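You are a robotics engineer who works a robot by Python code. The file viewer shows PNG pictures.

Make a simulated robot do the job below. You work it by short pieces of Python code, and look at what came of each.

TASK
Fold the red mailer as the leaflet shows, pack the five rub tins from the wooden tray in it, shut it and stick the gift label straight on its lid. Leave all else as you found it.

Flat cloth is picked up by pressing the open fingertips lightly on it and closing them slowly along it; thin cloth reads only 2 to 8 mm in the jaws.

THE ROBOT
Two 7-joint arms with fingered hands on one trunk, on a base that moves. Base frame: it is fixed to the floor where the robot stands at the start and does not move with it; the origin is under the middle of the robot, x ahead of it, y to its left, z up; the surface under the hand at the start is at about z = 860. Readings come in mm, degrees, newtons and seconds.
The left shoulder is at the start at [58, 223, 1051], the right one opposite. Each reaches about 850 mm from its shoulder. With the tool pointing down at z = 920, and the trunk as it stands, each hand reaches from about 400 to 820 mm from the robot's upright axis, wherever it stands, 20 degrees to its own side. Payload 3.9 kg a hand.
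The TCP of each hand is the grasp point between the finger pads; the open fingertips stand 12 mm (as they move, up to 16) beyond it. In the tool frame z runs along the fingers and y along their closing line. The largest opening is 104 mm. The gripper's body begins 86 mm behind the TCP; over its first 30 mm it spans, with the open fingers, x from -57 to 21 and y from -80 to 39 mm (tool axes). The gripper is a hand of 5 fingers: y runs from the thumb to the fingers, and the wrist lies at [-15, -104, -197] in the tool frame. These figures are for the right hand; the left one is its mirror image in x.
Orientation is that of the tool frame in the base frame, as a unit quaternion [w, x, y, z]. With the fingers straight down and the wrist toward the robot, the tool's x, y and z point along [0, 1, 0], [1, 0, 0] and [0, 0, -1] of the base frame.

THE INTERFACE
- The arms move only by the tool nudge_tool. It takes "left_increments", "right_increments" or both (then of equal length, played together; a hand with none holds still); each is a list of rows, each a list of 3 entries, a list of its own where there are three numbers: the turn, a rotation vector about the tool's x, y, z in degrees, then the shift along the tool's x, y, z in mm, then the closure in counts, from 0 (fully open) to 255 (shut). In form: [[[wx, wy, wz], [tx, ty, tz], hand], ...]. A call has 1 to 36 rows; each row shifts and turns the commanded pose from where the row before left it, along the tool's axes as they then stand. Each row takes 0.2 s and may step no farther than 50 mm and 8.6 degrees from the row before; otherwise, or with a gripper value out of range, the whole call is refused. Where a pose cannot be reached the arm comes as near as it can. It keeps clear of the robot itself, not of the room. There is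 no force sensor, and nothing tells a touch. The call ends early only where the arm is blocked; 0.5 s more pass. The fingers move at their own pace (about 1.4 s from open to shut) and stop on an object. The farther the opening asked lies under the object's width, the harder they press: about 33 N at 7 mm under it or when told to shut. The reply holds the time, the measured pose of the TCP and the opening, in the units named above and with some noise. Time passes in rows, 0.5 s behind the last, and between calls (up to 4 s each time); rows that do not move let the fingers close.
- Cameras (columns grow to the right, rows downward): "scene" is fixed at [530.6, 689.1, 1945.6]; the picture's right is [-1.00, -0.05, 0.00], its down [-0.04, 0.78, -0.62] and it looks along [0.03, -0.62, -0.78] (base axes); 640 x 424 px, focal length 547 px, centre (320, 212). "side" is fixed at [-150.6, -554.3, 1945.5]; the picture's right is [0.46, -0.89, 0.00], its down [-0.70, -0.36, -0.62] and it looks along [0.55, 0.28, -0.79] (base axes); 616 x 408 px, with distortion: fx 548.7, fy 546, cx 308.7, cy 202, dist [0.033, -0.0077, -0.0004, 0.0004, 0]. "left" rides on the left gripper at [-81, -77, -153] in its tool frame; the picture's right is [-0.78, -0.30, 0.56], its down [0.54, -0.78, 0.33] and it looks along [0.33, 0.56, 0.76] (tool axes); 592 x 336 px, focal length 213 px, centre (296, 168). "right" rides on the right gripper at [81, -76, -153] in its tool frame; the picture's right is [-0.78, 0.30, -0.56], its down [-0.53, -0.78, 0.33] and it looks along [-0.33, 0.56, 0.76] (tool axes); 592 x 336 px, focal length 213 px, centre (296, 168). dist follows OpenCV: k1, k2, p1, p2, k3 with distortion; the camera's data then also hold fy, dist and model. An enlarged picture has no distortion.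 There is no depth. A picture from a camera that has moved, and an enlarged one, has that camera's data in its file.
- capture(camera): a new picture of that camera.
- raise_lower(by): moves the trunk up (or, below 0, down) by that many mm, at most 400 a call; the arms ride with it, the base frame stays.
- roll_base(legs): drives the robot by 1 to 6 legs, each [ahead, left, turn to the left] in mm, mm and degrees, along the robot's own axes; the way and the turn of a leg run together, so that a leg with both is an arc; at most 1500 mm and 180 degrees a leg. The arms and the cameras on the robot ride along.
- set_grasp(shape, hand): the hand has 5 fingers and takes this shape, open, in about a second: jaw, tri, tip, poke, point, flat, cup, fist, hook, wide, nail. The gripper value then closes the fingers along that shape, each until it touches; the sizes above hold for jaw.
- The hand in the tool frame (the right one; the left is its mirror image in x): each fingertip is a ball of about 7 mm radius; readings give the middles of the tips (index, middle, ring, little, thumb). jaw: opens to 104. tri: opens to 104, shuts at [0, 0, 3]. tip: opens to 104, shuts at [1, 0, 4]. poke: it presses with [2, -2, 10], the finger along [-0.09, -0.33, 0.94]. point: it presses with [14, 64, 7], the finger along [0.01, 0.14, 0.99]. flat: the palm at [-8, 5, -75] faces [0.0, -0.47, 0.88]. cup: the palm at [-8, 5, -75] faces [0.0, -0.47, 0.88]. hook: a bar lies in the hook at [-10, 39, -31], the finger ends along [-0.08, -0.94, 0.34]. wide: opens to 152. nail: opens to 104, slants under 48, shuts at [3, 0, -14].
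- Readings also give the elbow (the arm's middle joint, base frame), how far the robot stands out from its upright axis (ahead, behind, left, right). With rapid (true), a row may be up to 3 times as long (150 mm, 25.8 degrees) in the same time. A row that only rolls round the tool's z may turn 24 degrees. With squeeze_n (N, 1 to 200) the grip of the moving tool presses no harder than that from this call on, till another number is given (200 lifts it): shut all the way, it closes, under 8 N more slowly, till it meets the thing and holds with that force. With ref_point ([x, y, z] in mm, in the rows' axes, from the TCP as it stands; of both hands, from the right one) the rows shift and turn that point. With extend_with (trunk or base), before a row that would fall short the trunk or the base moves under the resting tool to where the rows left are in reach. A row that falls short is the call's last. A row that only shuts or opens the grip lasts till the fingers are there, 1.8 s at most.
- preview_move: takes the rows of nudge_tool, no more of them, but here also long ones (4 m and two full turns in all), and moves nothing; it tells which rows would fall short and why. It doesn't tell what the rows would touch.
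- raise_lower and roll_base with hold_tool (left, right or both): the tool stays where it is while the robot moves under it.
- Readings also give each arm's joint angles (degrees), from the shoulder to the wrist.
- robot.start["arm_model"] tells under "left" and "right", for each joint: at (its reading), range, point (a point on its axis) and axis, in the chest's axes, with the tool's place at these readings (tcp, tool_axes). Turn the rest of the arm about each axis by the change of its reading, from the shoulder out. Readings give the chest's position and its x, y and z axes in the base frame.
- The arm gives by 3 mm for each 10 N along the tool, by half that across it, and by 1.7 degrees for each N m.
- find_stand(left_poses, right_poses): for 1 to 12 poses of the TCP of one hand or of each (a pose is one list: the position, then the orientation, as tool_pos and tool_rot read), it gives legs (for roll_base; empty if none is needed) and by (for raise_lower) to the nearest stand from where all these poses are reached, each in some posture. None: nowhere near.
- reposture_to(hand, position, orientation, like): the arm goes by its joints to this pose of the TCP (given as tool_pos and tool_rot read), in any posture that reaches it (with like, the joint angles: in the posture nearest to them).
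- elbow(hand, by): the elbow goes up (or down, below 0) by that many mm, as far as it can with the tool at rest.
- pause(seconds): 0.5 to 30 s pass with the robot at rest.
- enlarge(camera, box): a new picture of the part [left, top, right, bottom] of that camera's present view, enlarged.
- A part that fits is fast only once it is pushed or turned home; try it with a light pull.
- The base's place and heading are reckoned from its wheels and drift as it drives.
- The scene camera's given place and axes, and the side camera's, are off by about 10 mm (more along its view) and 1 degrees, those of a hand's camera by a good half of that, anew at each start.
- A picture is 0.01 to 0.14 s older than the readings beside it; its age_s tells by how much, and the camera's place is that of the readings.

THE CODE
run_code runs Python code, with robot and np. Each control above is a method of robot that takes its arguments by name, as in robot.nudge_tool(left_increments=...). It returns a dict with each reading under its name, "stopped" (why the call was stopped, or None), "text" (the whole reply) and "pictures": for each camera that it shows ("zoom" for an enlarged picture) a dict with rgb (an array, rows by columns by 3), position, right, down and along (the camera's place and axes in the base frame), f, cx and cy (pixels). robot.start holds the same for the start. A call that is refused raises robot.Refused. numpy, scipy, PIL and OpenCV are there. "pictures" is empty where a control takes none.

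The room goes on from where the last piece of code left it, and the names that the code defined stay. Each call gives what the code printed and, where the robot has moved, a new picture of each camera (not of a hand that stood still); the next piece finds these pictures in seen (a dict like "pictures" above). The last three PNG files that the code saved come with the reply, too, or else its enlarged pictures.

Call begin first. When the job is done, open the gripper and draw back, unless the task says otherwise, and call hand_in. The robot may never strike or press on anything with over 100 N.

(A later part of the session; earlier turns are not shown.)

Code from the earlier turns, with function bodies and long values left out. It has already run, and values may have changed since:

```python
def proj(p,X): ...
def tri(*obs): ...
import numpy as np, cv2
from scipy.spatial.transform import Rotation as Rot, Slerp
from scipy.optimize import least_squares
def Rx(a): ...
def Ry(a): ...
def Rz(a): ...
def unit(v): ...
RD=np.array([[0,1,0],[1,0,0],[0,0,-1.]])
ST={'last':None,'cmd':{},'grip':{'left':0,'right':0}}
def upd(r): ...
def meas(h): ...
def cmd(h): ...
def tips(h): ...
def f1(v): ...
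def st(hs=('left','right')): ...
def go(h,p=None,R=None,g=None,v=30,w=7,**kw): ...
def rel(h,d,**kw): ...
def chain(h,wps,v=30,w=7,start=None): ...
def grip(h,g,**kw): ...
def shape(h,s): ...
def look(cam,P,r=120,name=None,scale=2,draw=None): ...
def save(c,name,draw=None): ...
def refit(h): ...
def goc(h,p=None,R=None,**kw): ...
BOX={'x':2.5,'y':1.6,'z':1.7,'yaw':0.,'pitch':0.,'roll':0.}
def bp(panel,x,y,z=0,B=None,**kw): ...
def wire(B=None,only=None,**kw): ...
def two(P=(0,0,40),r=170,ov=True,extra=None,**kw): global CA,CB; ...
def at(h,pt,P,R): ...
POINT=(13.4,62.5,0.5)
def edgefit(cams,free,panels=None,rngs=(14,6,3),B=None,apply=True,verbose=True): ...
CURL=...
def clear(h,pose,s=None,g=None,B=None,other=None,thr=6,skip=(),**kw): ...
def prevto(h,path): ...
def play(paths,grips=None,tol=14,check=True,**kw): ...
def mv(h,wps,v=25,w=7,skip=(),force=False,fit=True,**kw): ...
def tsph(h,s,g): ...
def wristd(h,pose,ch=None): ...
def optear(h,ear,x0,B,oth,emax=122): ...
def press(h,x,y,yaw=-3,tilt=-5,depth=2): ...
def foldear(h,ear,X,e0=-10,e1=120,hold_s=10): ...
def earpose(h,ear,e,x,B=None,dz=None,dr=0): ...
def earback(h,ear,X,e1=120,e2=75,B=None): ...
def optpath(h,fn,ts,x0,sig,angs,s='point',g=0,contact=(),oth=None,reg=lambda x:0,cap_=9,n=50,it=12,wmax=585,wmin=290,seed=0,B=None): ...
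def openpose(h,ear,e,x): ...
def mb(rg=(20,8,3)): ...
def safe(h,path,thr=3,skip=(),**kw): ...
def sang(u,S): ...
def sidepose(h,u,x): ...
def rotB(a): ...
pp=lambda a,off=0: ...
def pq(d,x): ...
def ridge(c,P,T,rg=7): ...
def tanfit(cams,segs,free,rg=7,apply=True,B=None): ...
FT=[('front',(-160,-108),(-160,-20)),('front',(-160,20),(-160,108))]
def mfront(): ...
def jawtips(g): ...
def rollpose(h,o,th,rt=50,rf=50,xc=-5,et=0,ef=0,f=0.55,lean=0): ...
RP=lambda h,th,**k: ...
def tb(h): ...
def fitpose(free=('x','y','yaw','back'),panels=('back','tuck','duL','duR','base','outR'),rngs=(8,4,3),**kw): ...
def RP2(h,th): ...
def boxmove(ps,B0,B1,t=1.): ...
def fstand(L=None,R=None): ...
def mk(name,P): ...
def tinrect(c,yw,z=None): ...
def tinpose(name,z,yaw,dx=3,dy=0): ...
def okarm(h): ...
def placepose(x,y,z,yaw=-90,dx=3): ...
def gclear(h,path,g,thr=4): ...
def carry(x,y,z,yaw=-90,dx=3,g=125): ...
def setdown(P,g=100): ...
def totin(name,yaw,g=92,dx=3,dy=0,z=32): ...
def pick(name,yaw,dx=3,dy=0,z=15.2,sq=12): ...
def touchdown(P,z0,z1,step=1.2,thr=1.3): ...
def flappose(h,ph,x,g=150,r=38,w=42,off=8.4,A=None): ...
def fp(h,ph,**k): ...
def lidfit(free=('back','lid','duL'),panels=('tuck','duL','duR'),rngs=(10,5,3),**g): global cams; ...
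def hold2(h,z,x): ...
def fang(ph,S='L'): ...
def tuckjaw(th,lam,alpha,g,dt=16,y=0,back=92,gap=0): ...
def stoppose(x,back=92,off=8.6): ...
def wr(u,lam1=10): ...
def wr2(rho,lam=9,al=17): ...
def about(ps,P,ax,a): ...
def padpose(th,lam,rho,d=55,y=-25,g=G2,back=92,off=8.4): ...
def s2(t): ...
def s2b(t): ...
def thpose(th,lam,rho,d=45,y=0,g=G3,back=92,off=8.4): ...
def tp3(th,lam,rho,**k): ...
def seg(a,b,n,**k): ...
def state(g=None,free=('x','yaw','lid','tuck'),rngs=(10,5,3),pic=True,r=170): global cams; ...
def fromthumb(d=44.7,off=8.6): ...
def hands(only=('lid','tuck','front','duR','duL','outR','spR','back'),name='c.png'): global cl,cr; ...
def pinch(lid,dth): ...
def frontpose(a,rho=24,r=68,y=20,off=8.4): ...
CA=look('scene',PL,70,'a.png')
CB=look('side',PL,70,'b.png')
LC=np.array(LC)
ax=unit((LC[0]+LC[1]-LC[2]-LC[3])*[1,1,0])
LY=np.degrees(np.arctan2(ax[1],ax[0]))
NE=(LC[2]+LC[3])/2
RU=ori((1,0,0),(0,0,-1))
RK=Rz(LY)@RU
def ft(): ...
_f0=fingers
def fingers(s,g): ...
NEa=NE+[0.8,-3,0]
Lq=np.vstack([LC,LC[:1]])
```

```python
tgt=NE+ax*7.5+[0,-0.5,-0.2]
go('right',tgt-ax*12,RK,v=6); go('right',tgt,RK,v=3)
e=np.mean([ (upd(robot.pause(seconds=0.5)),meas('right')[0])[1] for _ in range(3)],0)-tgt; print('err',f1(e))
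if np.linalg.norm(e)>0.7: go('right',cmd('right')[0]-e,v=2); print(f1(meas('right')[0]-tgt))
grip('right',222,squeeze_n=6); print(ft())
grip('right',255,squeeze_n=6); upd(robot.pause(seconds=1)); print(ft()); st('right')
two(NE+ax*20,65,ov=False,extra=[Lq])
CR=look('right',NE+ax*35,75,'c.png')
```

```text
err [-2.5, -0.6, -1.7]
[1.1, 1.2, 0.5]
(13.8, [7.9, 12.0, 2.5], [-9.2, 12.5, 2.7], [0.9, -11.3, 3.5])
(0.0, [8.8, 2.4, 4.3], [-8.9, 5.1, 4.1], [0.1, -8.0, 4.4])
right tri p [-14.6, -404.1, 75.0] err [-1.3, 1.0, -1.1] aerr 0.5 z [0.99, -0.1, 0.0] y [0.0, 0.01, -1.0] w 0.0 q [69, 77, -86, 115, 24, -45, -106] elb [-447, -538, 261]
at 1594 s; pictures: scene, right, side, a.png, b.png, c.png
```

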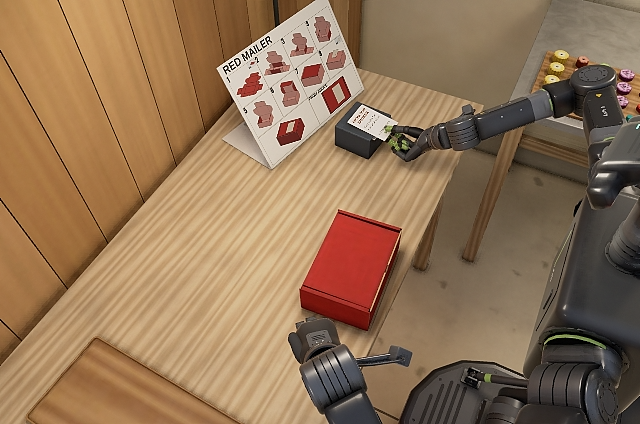

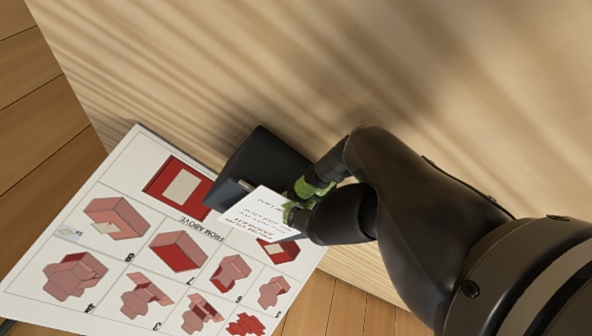

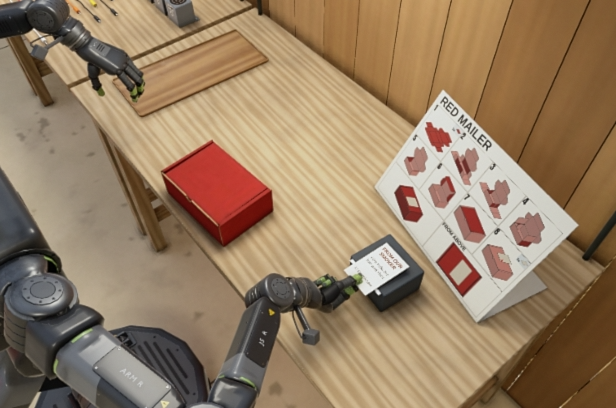

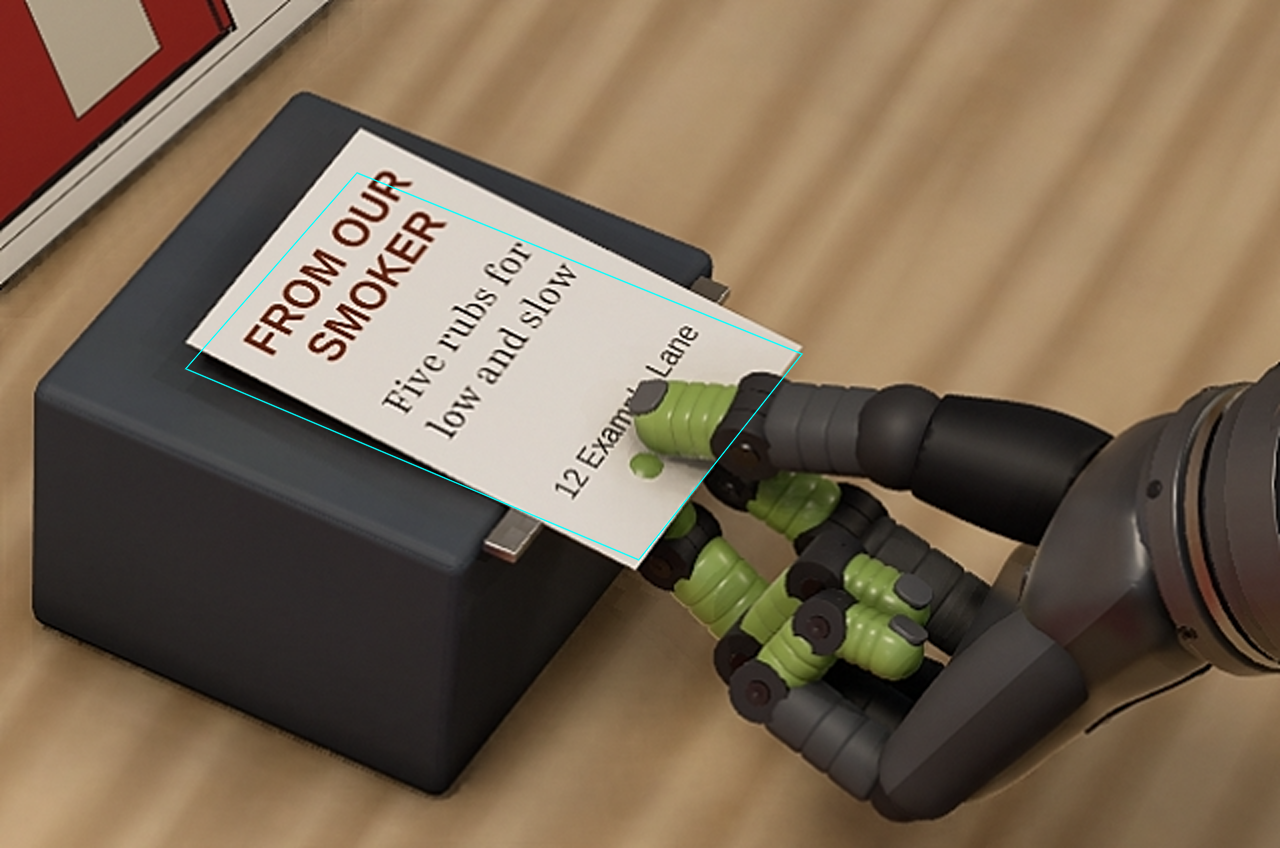

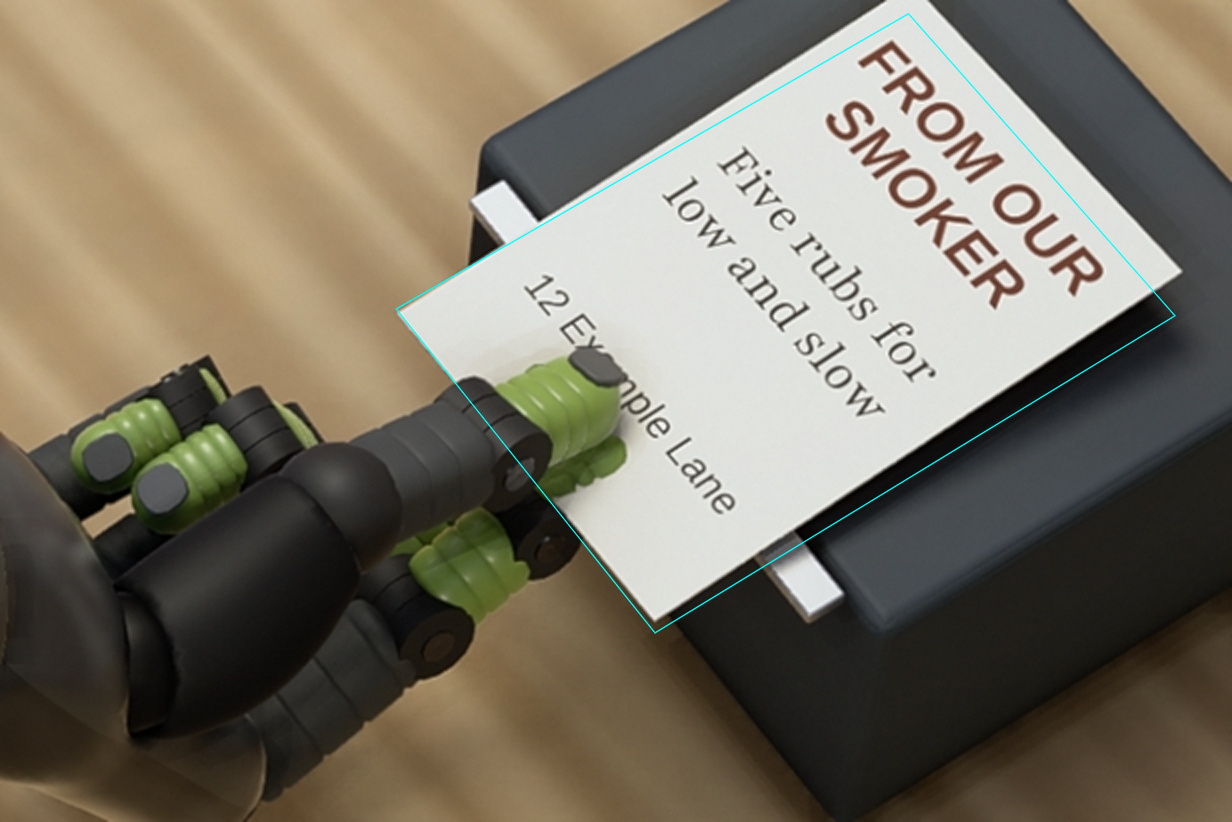

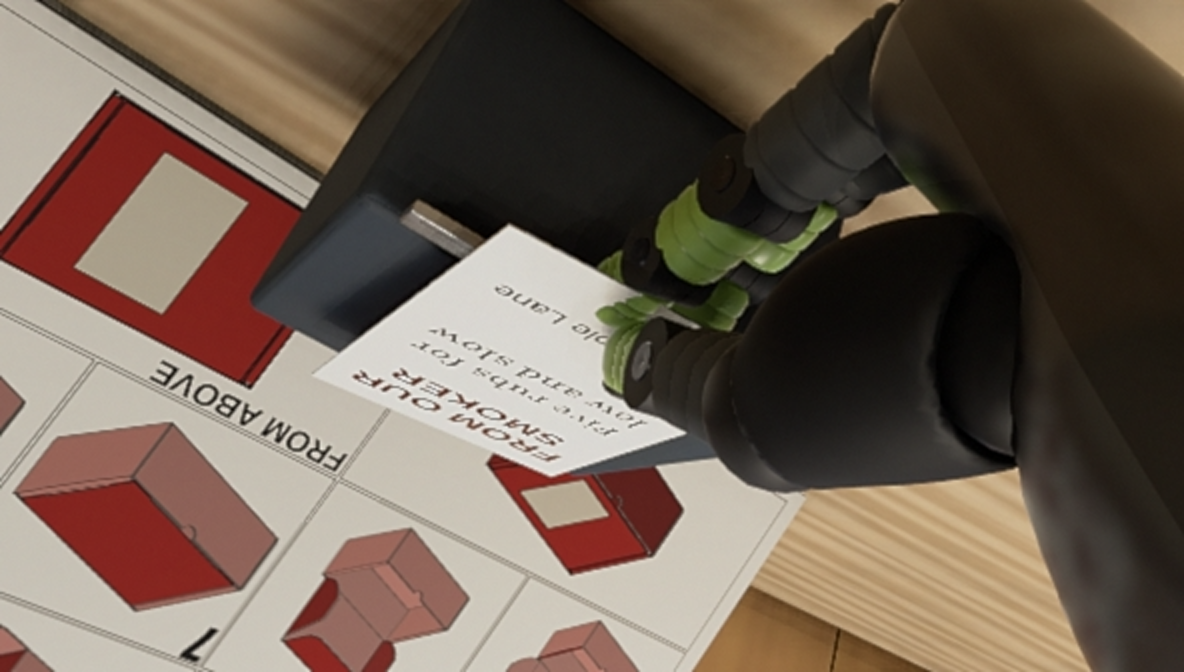

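```python
def whitem(c):
    im=c['rgb'].astype(np.float32); mn=im.min(2); mx=im.max(2)
    return np.clip((mn/np.maximum(mx,1)-0.62)/0.15,0,1)*np.clip((mn-95)/50,0,1)
LW,LL=76.1,114.0
def labpts(x):
    R=Rz(x[3])@Ry(x[4])@Rx(x[5]); return x[:3]+np.array([[LL/2,LW/2,0],[LL/2,-LW/2,0],[-LL/2,-LW/2,0],[-LL/2,LW/2,0]])@R.T
def labfit(cams,x0,rngs=(10,4,2),free=(0,1,2,3,4,5)):
    x=np.array(x0,float); WM=[whitem(c) for c in cams]; free=list(free); ts=np.linspace(0.05,0.95,22)
    def pts(x):
        C=labpts(x); P=np.concatenate([C[i]+(C[(i+1)%4]-C[i])*ts[:,None] for i in range(4)]); T=np.concatenate([np.tile(unit(C[(i+1)%4]-C[i]),(len(ts),1)) for i in range(4)]); return P,T
    for rg in rngs:
        P,T=pts(x); obs=[]
        for c,wm in zip(cams,WM):
            u=proj(c,P); tt=proj(c,P+T)-u; nn=np.stack([tt[:,1],-tt[:,0]],1); nn/=np.linalg.norm(nn,axis=1)[:,None]; nn*=np.sign(((u-proj(c,x[:3]))*nn).sum(1))[:,None]
            ppm=c['f']/((P-c['position'])@c['along']); s=np.arange(-rg-2,rg+2.01,0.1); G=(u[:,None]+nn[:,None]*s[None,:,None]*ppm[:,None,None]-0.5).astype(np.float32)
            V=cv2.remap(wm,G[...,0],G[...,1],cv2.INTER_LINEAR,borderValue=0.5); I=cv2.remap(np.ascontiguousarray(c['rgb']),G[...,0],G[...,1],cv2.INTER_LINEAR).astype(float)[...,2]; ii=[];tg=[]
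            for i in range(len(P)):
                cr=[j for j in np.nonzero((V[i,:-1]>=.5)&(V[i,1:]<.5))[0] if 16<j<len(s)-17 and V[i,j-16:j-6].min()>.7 and V[i,j+7:j+17].max()<.3]
                if cr:
                    j=min(cr,key=lambda j:abs(s[j])); a,b=I[i,j-14:j-10].mean(),I[i,j+11:j+15].mean(); seg_=np.clip((I[i,j-10:j+11]-b)/(a-b),0,1); ii.append(i); tg.append(s[j-10]-0.05+seg_.sum()*0.1)
            ii=np.array(ii,int)
            if len(ii): obs.append((c,ii,u[ii]+nn[ii]*(np.array(tg)*ppm[ii])[:,None],nn[ii],ppm[ii]))
        xp=x.copy()
        def res(v):
            y=xp.copy(); y[free]=v; P,_=pts(y); return np.concatenate([((proj(c,P[ii])-t)*n).sum(1)/pp for c,ii,t,n,pp in obs]+[0.01*(v-xp[free])])
        s_=least_squares(res,xp[free],loss='cauchy',f_scale=max(rg/6,0.3)); x[free]=s_.x
    print('label c',f1(x[:3]),'yaw %.2f pitch %.2f roll %.2f'%tuple(x[3:]),'n',[len(o[1]) for o in obs],'res %.2f'%np.median(np.abs(s_.fun[:-len(free)])))
    return x
def labpose(x): return x[:3].copy(),Rz(x[3])@Ry(x[4])@Rx(x[5])
def poselab(p,R): return np.r_[p,Rot.from_matrix(R).as_euler('ZYX',degrees=True)]
def mlab(x0,r=85,pic=True,**k):
    global CA,CB,LX,LT
    CA=look('scene',x0[:3],r); CB=look('side',x0[:3],r); LX=labfit([CA,CB],x0,**k); p,R=labpose(LX); tp_,tR=meas('right'); LT=(tR.T@(p-tp_),tR.T@R)
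    print(' in tool',f1(LT[0]),f1(Rot.from_matrix(RU@LT[1]).as_euler('ZYX',degrees=True)))
    if pic: C=labpts(LX); save(CA,'a.png',[np.vstack([C,C[:1]])]); save(CB,'b.png',[np.vstack([C,C[:1]])])
def predlab(): p,R=meas('right'); return poselab(p+R@LT[0],R@LT[1])
x0=np.r_[LC.mean(0)+[0,0,5.5],LY,-5.5,-2]; mlab(x0,pic=False)
rel('right',[0,0,8],v=2,squeeze_n=4); print(ft()); mlab(predlab(),pic=False)
upd(robot.pause(seconds=3)); print(ft()); mlab(predlab())
```

```text
label c [33.6, -409.7, 80.3] yaw -5.72 pitch -5.94 roll -4.07 n [76, 77] res 0.14
 in tool [0.5, -5.2, 48.5] [0.3, -5.8, -4.5]
(0.0, [9.0, 3.8, 4.8], [-7.7, 4.8, 4.5], [0.0, -7.2, 3.7])
label c [33.9, -411.5, 88.0] yaw -5.56 pitch -5.67 roll -1.24 n [75, 77] res 0.15
 in tool [0.3, -3.6, 48.9] [0.6, -5.6, -1.6]
(0.0, [9.6, 5.1, 3.8], [-7.7, 4.8, 4.5], [1.3, -6.1, 3.3])
label c [33.7, -411.5, 88.4] yaw -5.25 pitch -6.01 roll -0.75 n [75, 77] res 0.15
 in tool [0.5, -4.0, 48.7] [0.7, -5.9, -1.1]
at 1598 s; pictures: scene, right, side, a.png, b.png
```

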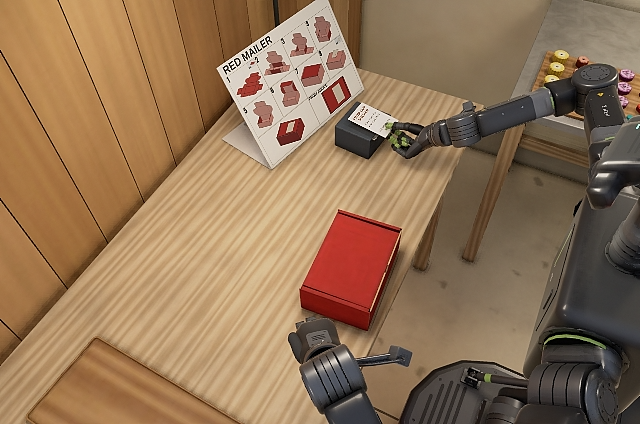

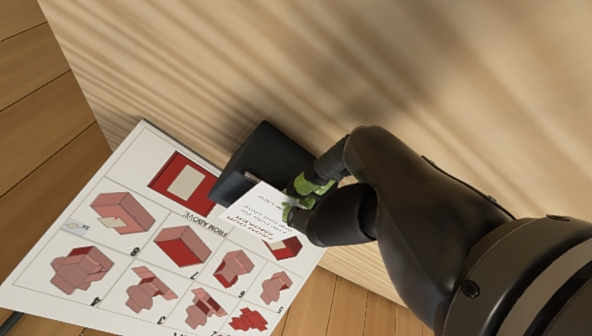

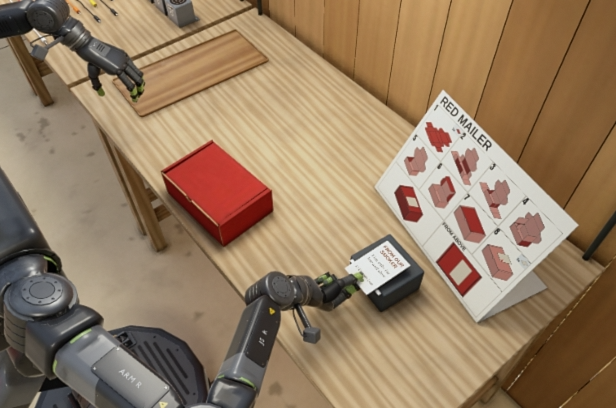

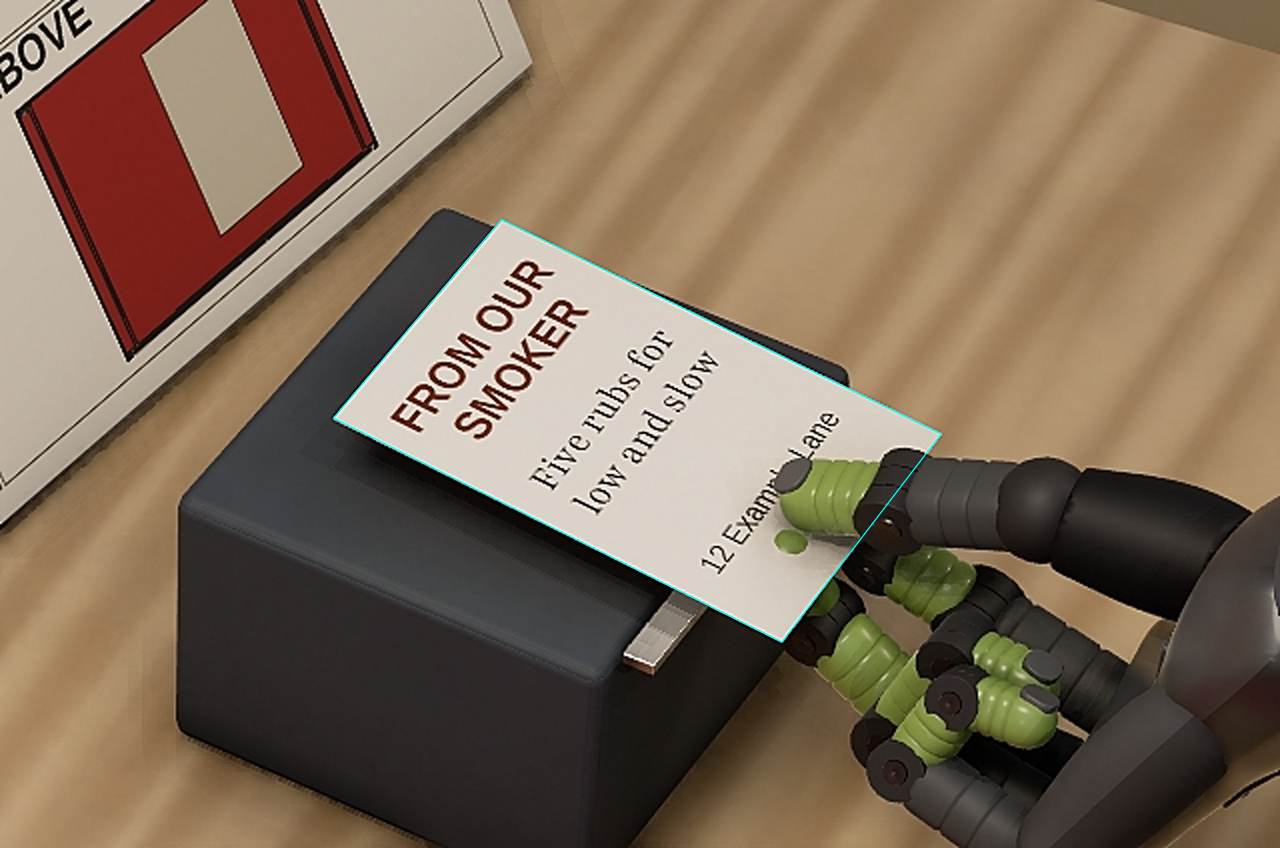

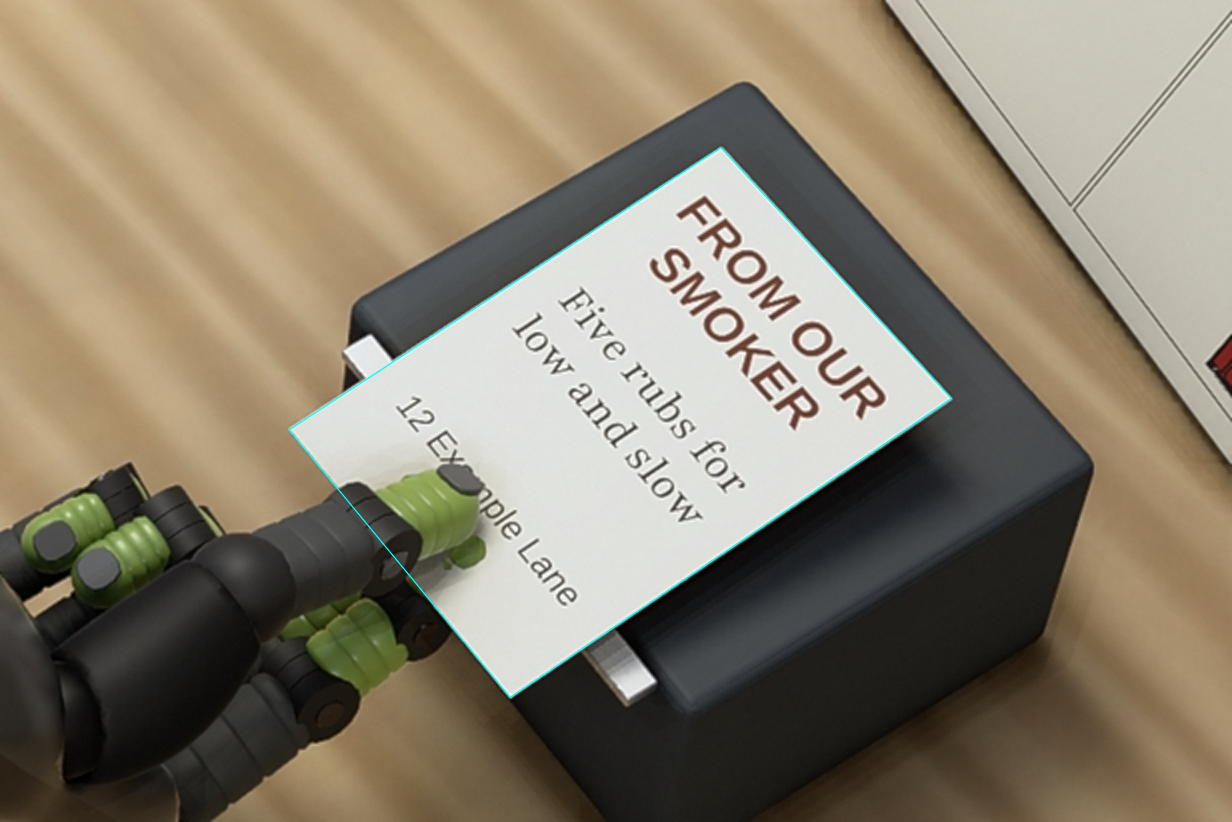

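```python
rel('right',[-25,0,45],v=6); rel('right',[-35,20,35],v=10); print(ft()); okarm('right'); mlab(predlab(),pic=False)
BA=look('scene',bp('base',0,0,75),135,'a.png'); BB=look('side',bp('base',0,0,75),135,'b.png')
```

```text
(0.0, [9.6, 5.1, 3.8], [-7.7, 4.8, 4.5], [1.3, -6.1, 3.3])
label c [-26.4, -391.6, 168.5] yaw -5.22 pitch -5.61 roll -1.03 n [75, 70] res 0.14
 in tool [0.7, -5.3, 49.9] [0.7, -6.0, -1.1]
at 1602 s; pictures: scene, right, side, a.png, b.png
```

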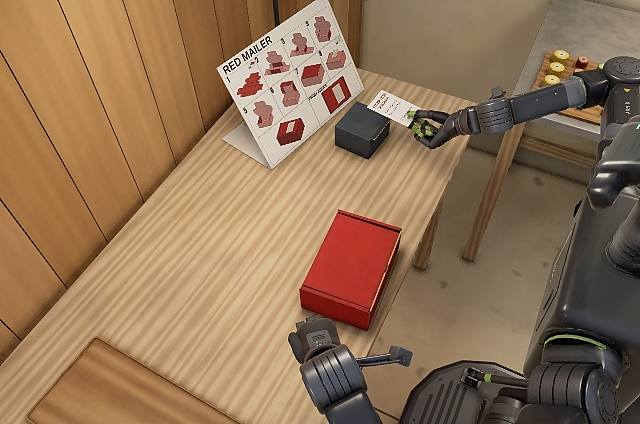

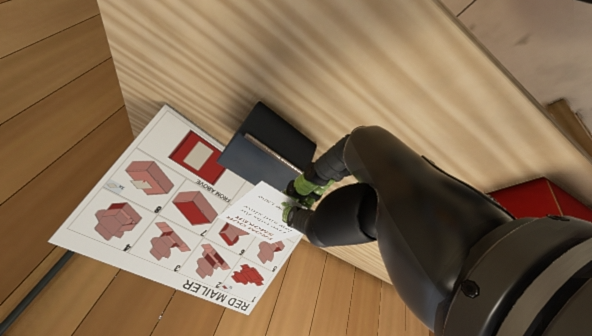

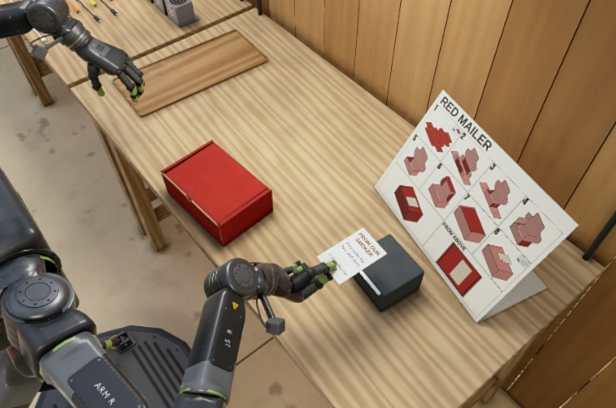

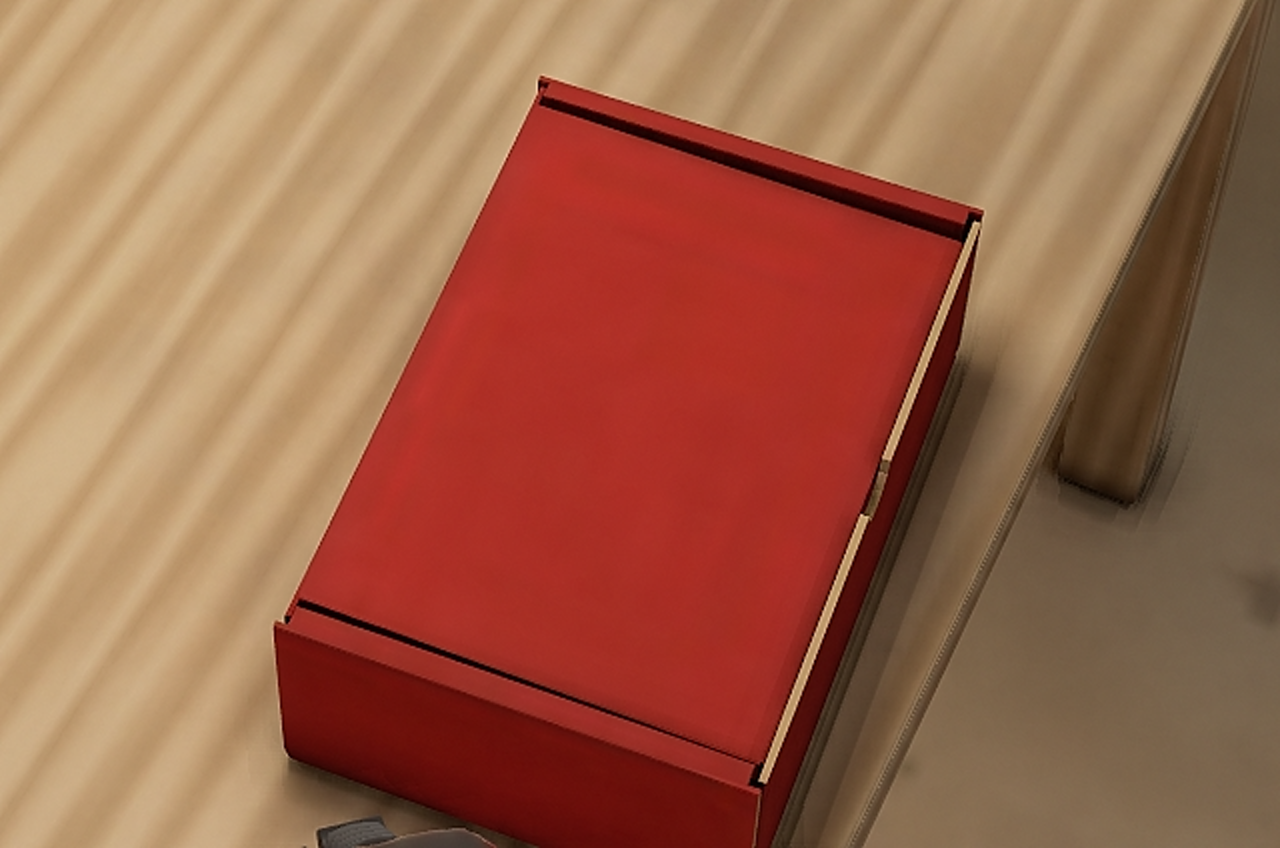

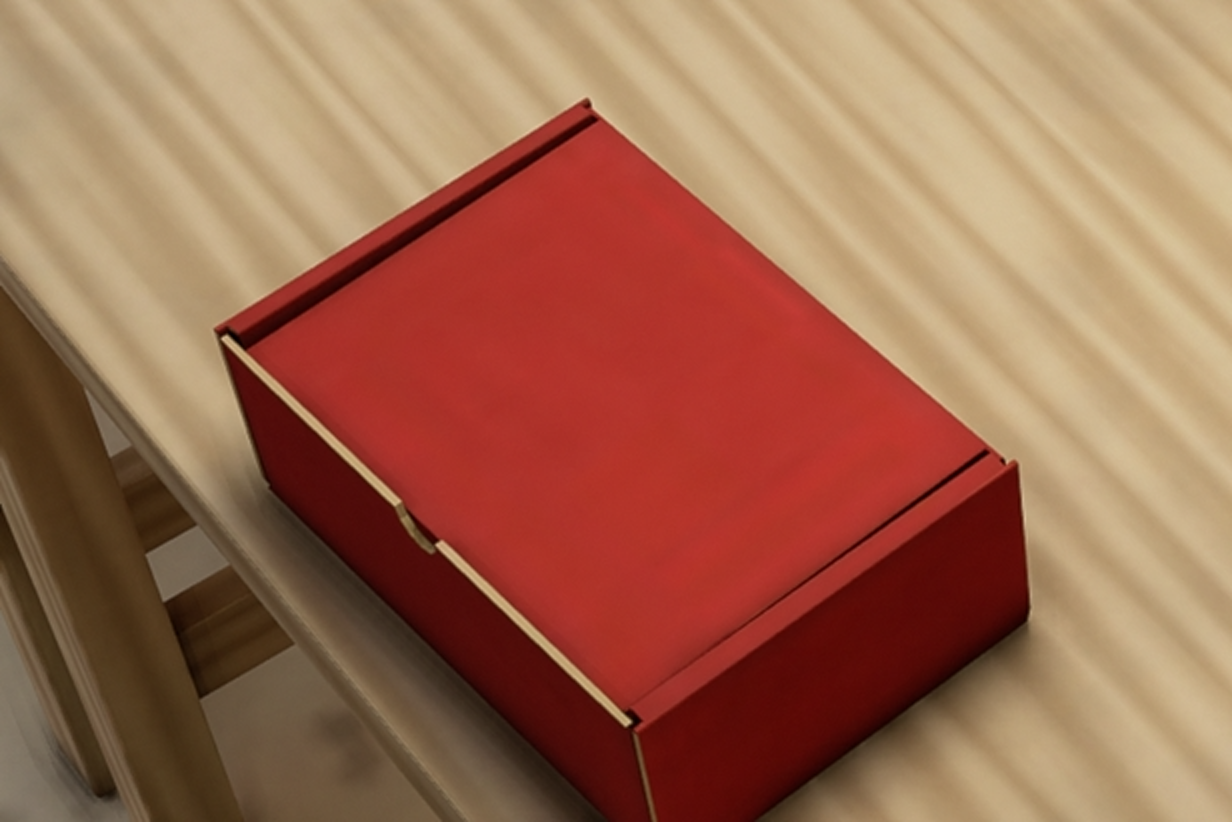

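```python
K={'BL':((274,623),(587,99)),'FL':((761,787),(215,330)),'FR':((983,211),(635,728)),'BR':((540,76),(1017,461)),
   'fwL':((764,783),(224,337)),'fwR':((976,223),(629,724)),'nL':((864,515),(398,501)),'nR':((886,459),(439,543)),'lidBL':((300,600),(597,120)),'lidBR':((540,104),(986,450))}
KP={k:tri((BA,*a),(BB,*b)) for k,(a,b) in K.items()}
cen=np.mean([KP[k][0] for k in('BL','FL','FR','BR')],0)
vy=(KP['BL'][0]+KP['FL'][0]-KP['BR'][0]-KP['FR'][0]); vx=(KP['BL'][0]+KP['BR'][0]-KP['FL'][0]-KP['FR'][0])
print(f1(cen),np.degrees(np.arctan2(-vy[0],vy[1])),np.degrees(np.arctan2(vx[1],vx[0])))
BOX.update(x=float(cen[0]),y=float(cen[1]),yaw=float(np.degrees(np.arctan2(-vy[0],vy[1]))))
Rb=Rz(BOX['yaw'])
for k,(p,e) in KP.items(): print(k,f1((p-[cen[0],cen[1],0])@Rb),e)
B2=dict(BOX); edgefit([BA,BB],['x','y','yaw'],panels=['outL','outR','back','spL','spR'],rngs=(4,3),apply=False); tanfit([BA,BB],FT,['front','yaw'],apply=False)
BOX.update(front=90,back=90.5,lid=90.5,tuck=90); save(BA,'a.png',wire(only=('lid','front','back','outL','outR')))
```

```text
[-98.3, 8.4, 85.5] 4.8007880275217145 4.844574317129973
BL [78.0, 114.2, 85.1] [0.2, 0.2]
FL [-78.0, 113.2, 86.3] [0.3, 0.3]
FR [-78.0, -113.3, 85.8] [0.3, 0.3]
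BR [78.0, -114.1, 84.8] [0.1, 0.1]
fwL [-77.6, 110.4, 84.2] [0.4, 0.4]
fwR [-77.3, -109.4, 83.6] [0.1, 0.1]
nL [-77.2, 11.8, 84.9] [0.1, 0.1]
nR [-77.4, -10.8, 84.0] [0.0, 0.0]
lidBL [74.1, 103.7, 84.9] [0.1, 0.1]
lidBR [73.9, -103.3, 84.3] [0.2, 0.2]
{'x': -96.28, 'y': 8.72, 'yaw': 4.75} n [104, 102] med res 0.36 
{'front': 89.1, 'yaw': 4.7} [48, 48] res 0.06
at 1602 s; pictures: a.png
```

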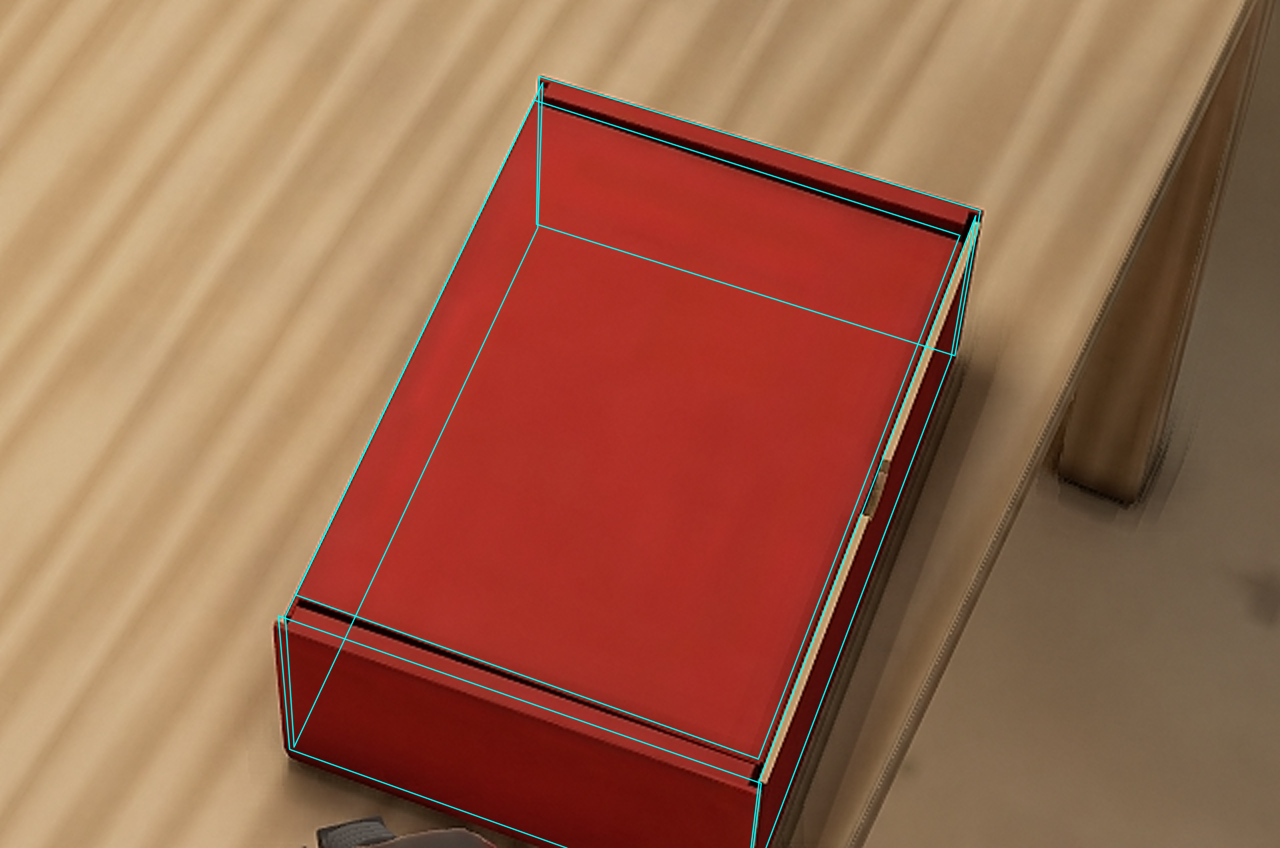

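```python
BOX.update(yaw=4.78); Rb=Rz(BOX['yaw']); BC=np.array([BOX['x'],BOX['y'],0]); YL=-19.4; ZF=84.9
def labtarget(tilt,gap):
    R=Rb@Ry(tilt); far=BC+Rb@np.array([57,YL,ZF+gap]); return far-R[:,0]*LL/2,R
def tool4(lp): R=lp[1]@LT[1].T; return lp[0]-R@LT[0],R
for t in (14,16,18,20):
    ps=tool4(labtarget(t,0)); print(t,round(wristd('right',ps)),clear('right',ps,'tri',230,thr=14))
TL=17
w=[(np.array([-110,-200,190.]),Rz(0)@Ry(12)@RU),tool4(labtarget(TL,40)),tool4(labtarget(TL,0))]
pth=chain('right',w,v=25,w=5); last=pth[-1]; pth+=[(last[0]-last[1][:,2]*30,last[1]),(last[0]-last[1][:,2]*30+[0,0,40],last[1])]; print(len(pth),prevto('right',pth))
shape('left','point')
def lp(z,x=49,y=YL,yaw=-80,tilt=-12): return at('left',POINT,BC+Rb@np.array([x,y,z]),Rz(BOX['yaw']+yaw)@Ry(tilt)@RD)
print(clear('left',lp(93),'point',0,other=(tool4(labtarget(TL,0)),'tri',255),thr=16),wristd('left',lp(93)))
mv('left',[lp(170,y=60),lp(104)],v=25); okarm('left'); st('left')
for z in (97,95,93.5,92,90.5,89):
    go('left',*lp(z),v=1.5); print(z,f1(meas('left')[0]-cmd('left')[0]),f1(tips('left')[0]))
go('left',*lp(104),v=4); mv('left',[lp(150,y=110)],v=25)
```

```text
14 322 {'front:i1': 13.2, 'front:i2': 11.4, 'front:m1': 0.9, 'front:m2': -4.9, 'front:m3': 12.0, 'front:r1': 4.9, 'front:r2': 5.4, 'lid:i2': 10.7, 'lid:i3': 6.4, 'lid:m1': 4.7, 'lid:m2': -2.9, 'lid:m3': 0.0, 'lid:r1': 8.2, 'lid:r2': 8.7, 'tuck:i2': 13.2, 'tuck:m1': 4.2, 'tuck:m2': -2.0, 'tuck:m3': 10.4, 'tuck:r1': 8.3, 'tuck:r2': 8.8}
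16 327 {'front:m1': 2.9, 'front:m2': -0.2, 'front:r1': 8.9, 'front:r2': 9.4, 'lid:i3': 10.0, 'lid:m1': 6.6, 'lid:m2': 1.6, 'lid:m3': 4.0, 'lid:r1': 11.8, 'lid:r2': 12.3, 'tuck:m1': 6.4, 'tuck:m2': 2.3, 'tuck:m3': 12.9, 'tuck:r1': 12.1, 'tuck:r2': 12.6}
18 333 {'front:m1': 6.2, 'front:m2': 4.5, 'front:r1': 13.3, 'front:r2': 13.8, 'lid:i3': 13.6, 'lid:m1': 9.6, 'lid:m2': 6.1, 'lid:m3': 8.0, 'tuck:m1': 9.6, 'tuck:m2': 6.8}
20 339 {'front:m1': 10.2, 'front:m2': 9.1, 'lid:m1': 13.1, 'lid:m2': 10.6, 'lid:m3': 12.0, 'tuck:m1': 13.4, 'tuck:m2': 11.4}
20 every row is in reach
{'lid:i2': 8.7, 'lid:i3': -1.1, 'lid:m2': 15.1, 'lid:m3': 15.9} 465.625101719641
left point p [-49.0, 56.8, 89.8] err [1.2, 0.7, -1.4] aerr 0.2 z [0.05, -0.2, -0.98] y [0.25, -0.95, 0.21] w 0.1 q [102, 40, -111, 93, 131, -33, -46] elb [-271, 414, 339]
97 [0.7, 1.1, 0.6] [-47.1, -3.2, 95.1]
95 [0.6, 1.1, -0.6] [-47.2, -3.2, 91.9]
93.5 [1.0, 0.8, 1.9] [-46.9, -3.5, 93.0]
92 [0.1, 0.1, -0.6] [-48.4, -7.7, 92.1]
90.5 [0.7, 1.0, 0.9] [-48.2, -5.4, 91.7]
89 [0.2, 0.5, 0.6] [-47.5, -7.3, 90.8]
at 1617 s; pictures: scene, right, left, side
```

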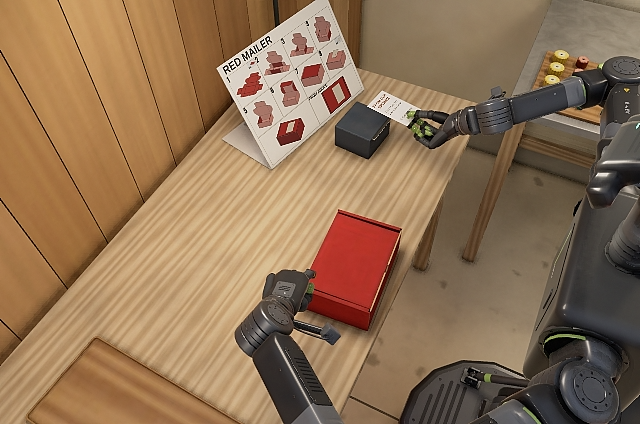

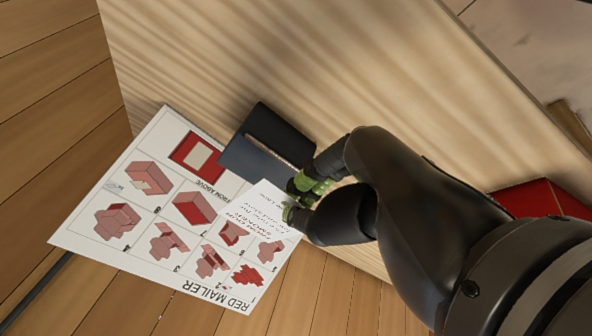

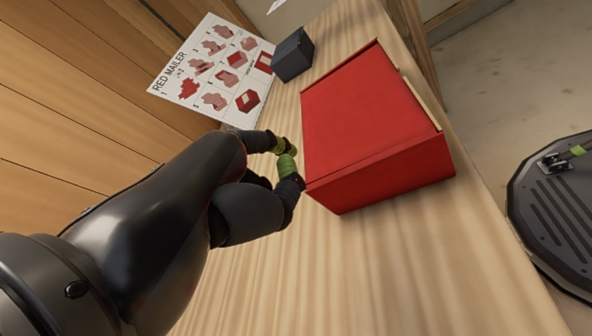

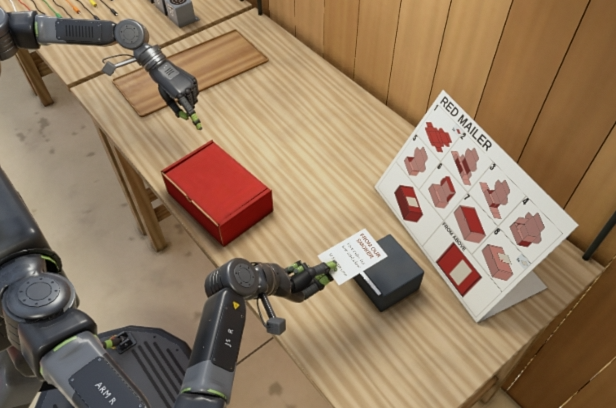

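```python
def lp(z,x=49,y=YL,yaw=-80,tilt=12): return at('left',POINT,BC+Rb@np.array([x,y,z]),Rz(BOX['yaw']+yaw)@Ry(tilt)@RD)
print(clear('left',lp(93),'point',0,other=(tool4(labtarget(19,0)),'tri',255),thr=16),wristd('left',lp(93)))
mv('left',[lp(104)],v=25); okarm('left'); st('left')
for rep in range(2):
    for z in (98,96,94.5,93,91.5,90):
        go('left',*lp(z),v=1.5); print(z,f1(meas('left')[0]-cmd('left')[0]),f1((tips('left')[0]-BC)@Rb),ST['last']['left_fingertips'][0])
    if rep==0: z=look('side',tips('left')[0],45,'a.png')
    go('left',*lp(104),v=4)
mv('left',[lp(150,y=110)],v=25)
```

```text
{'lid:i2': 11.8, 'lid:i3': -1.1} 494.2106689533902
left point p [-48.9, 55.4, 119.1] err [1.3, -0.2, 1.1] aerr 0.3 z [-0.05, 0.21, -0.98] y [0.25, -0.94, -0.21] w 0.1 q [116, 24, -119, 85, 125, -51, -28] elb [-245, 341, 412]
98 [0.9, -0.5, -1.6] [48.5, -20.1, 96.2] [-14.9, 62.4, 0.4]
96 [-0.1, 0.1, 1.1] [47.2, -19.4, 97.1] [-14.9, 62.4, 0.4]
94.5 [-0.2, -0.6, -1.3] [47.1, -20.1, 93.2] [-14.9, 62.4, 0.4]
93 [-0.8, 0.7, 0.4] [46.6, -18.8, 93.4] [-14.9, 62.4, 0.4]
91.5 [-0.4, -1.2, -0.3] [46.8, -20.7, 91.2] [-14.9, 62.4, 0.4]
90 [-0.0, -1.5, 0.8] [47.3, -21.1, 91.0] [-14.9, 62.4, 0.4]
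98 [-1.4, 0.1, -1.1] [47.5, -18.6, 97.5] [-13.3, 61.8, -0.1]
96 [0.4, -1.2, -0.7] [49.1, -20.0, 95.9] [-13.3, 61.8, -0.1]
94.5 [0.0, -0.7, -1.6] [48.8, -19.5, 93.5] [-13.3, 61.8, -0.1]
93 [-0.7, 0.8, -1.1] [48.2, -17.9, 92.5] [-13.3, 61.8, -0.1]
91.5 [-0.3, 1.0, 0.3] [48.7, -18.0, 92.6] [-13.3, 62.0, -0.2]
90 [-0.7, -0.0, 2.3] [48.5, -19.1, 93.3] [-13.3, 62.0, -0.2]
at 1632 s; pictures: scene, left, side, a.png
```

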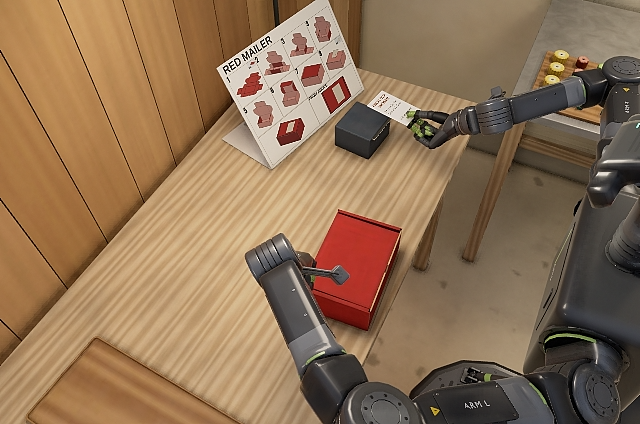

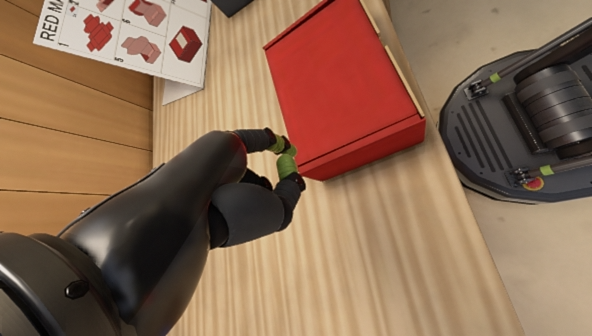

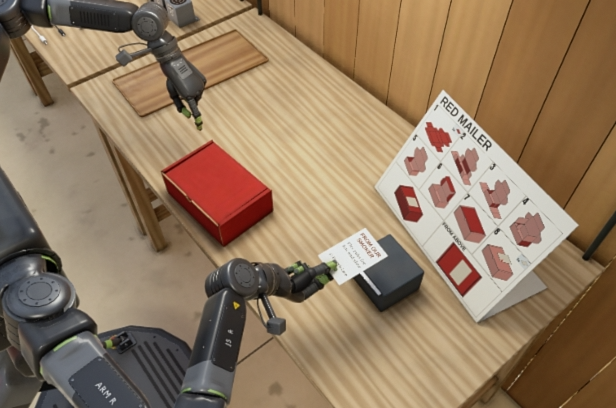

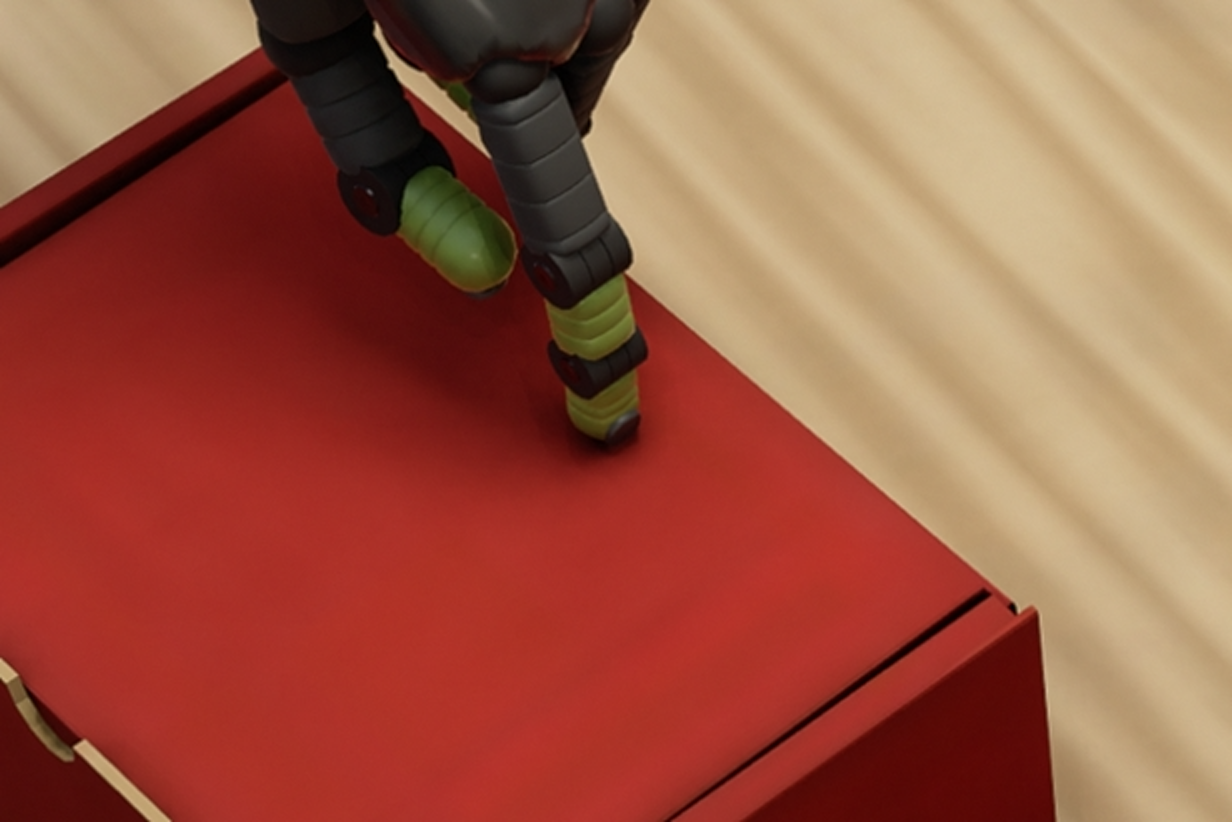

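```python
LPARK=lp(150,x=120,y=200)
mv('left',[LPARK],v=25); okarm('left')
TL=19
mlab(predlab(),pic=False)
w=[(np.array([-110,-200,195.]),Rz(0)@Ry(12)@RU),tool4(labtarget(TL,45))]
print(safe('right',chain('right',w,v=8,w=4),thr=15))
play({'right':chain('right',w,v=14,w=3)}); refit('right'); print(ft()); st('right'); okarm('right'); mlab(predlab(),pic=False)
goc('right',*tool4(labtarget(TL,10)),v=6); mlab(predlab())
def laberr(tilt=TL):
    C=(labpts(LX)-BC)@Rb; print('far corners',f1(C[0]),f1(C[1]),'far mid',f1((C[0]+C[1])/2),'edge yaw %.2f'%np.degrees(np.arctan2(-(C[0]-C[1])[0],(C[0]-C[1])[1]))); return C
laberr()
```

```text
label c [-24.7, -392.1, 167.1] yaw -6.07 pitch -5.38 roll 2.64 n [74, 72] res 0.14
 in tool [1.2, -3.8, 48.4] [-0.3, -5.7, 2.6]
{}
(0.0, [8.7, 3.6, 5.9], [-8.7, 4.7, 4.1], [0.0, -7.0, 4.3])
right tri p [-138.7, -12.4, 166.0] err [0.2, 0.8, 0.3] aerr 0.2 z [0.91, 0.08, -0.42] y [-0.41, -0.08, -0.91] w 0.0 q [97, 17, -86, 122, 68, -98, -84] elb [-218, -300, 330]
label c [-93.6, -7.7, 149.6] yaw 5.51 pitch 20.11 roll -4.00 n [78, 52] res 0.14
 in tool [-0.7, -4.0, 48.1] [0.4, -4.6, -1.9]
label c [-94.3, -11.8, 112.9] yaw 4.90 pitch 19.38 roll -0.17 n [77, 63] res 0.12
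 in tool [0.0, -3.7, 48.7] [0.3, -4.5, -1.9]
far corners [56.0, 17.7, 93.9] [56.2, -58.4, 94.1] far mid [56.1, -20.4, 94.0] edge yaw 0.17
at 1643 s; pictures: scene, right, left, side, a.png, b.png
```

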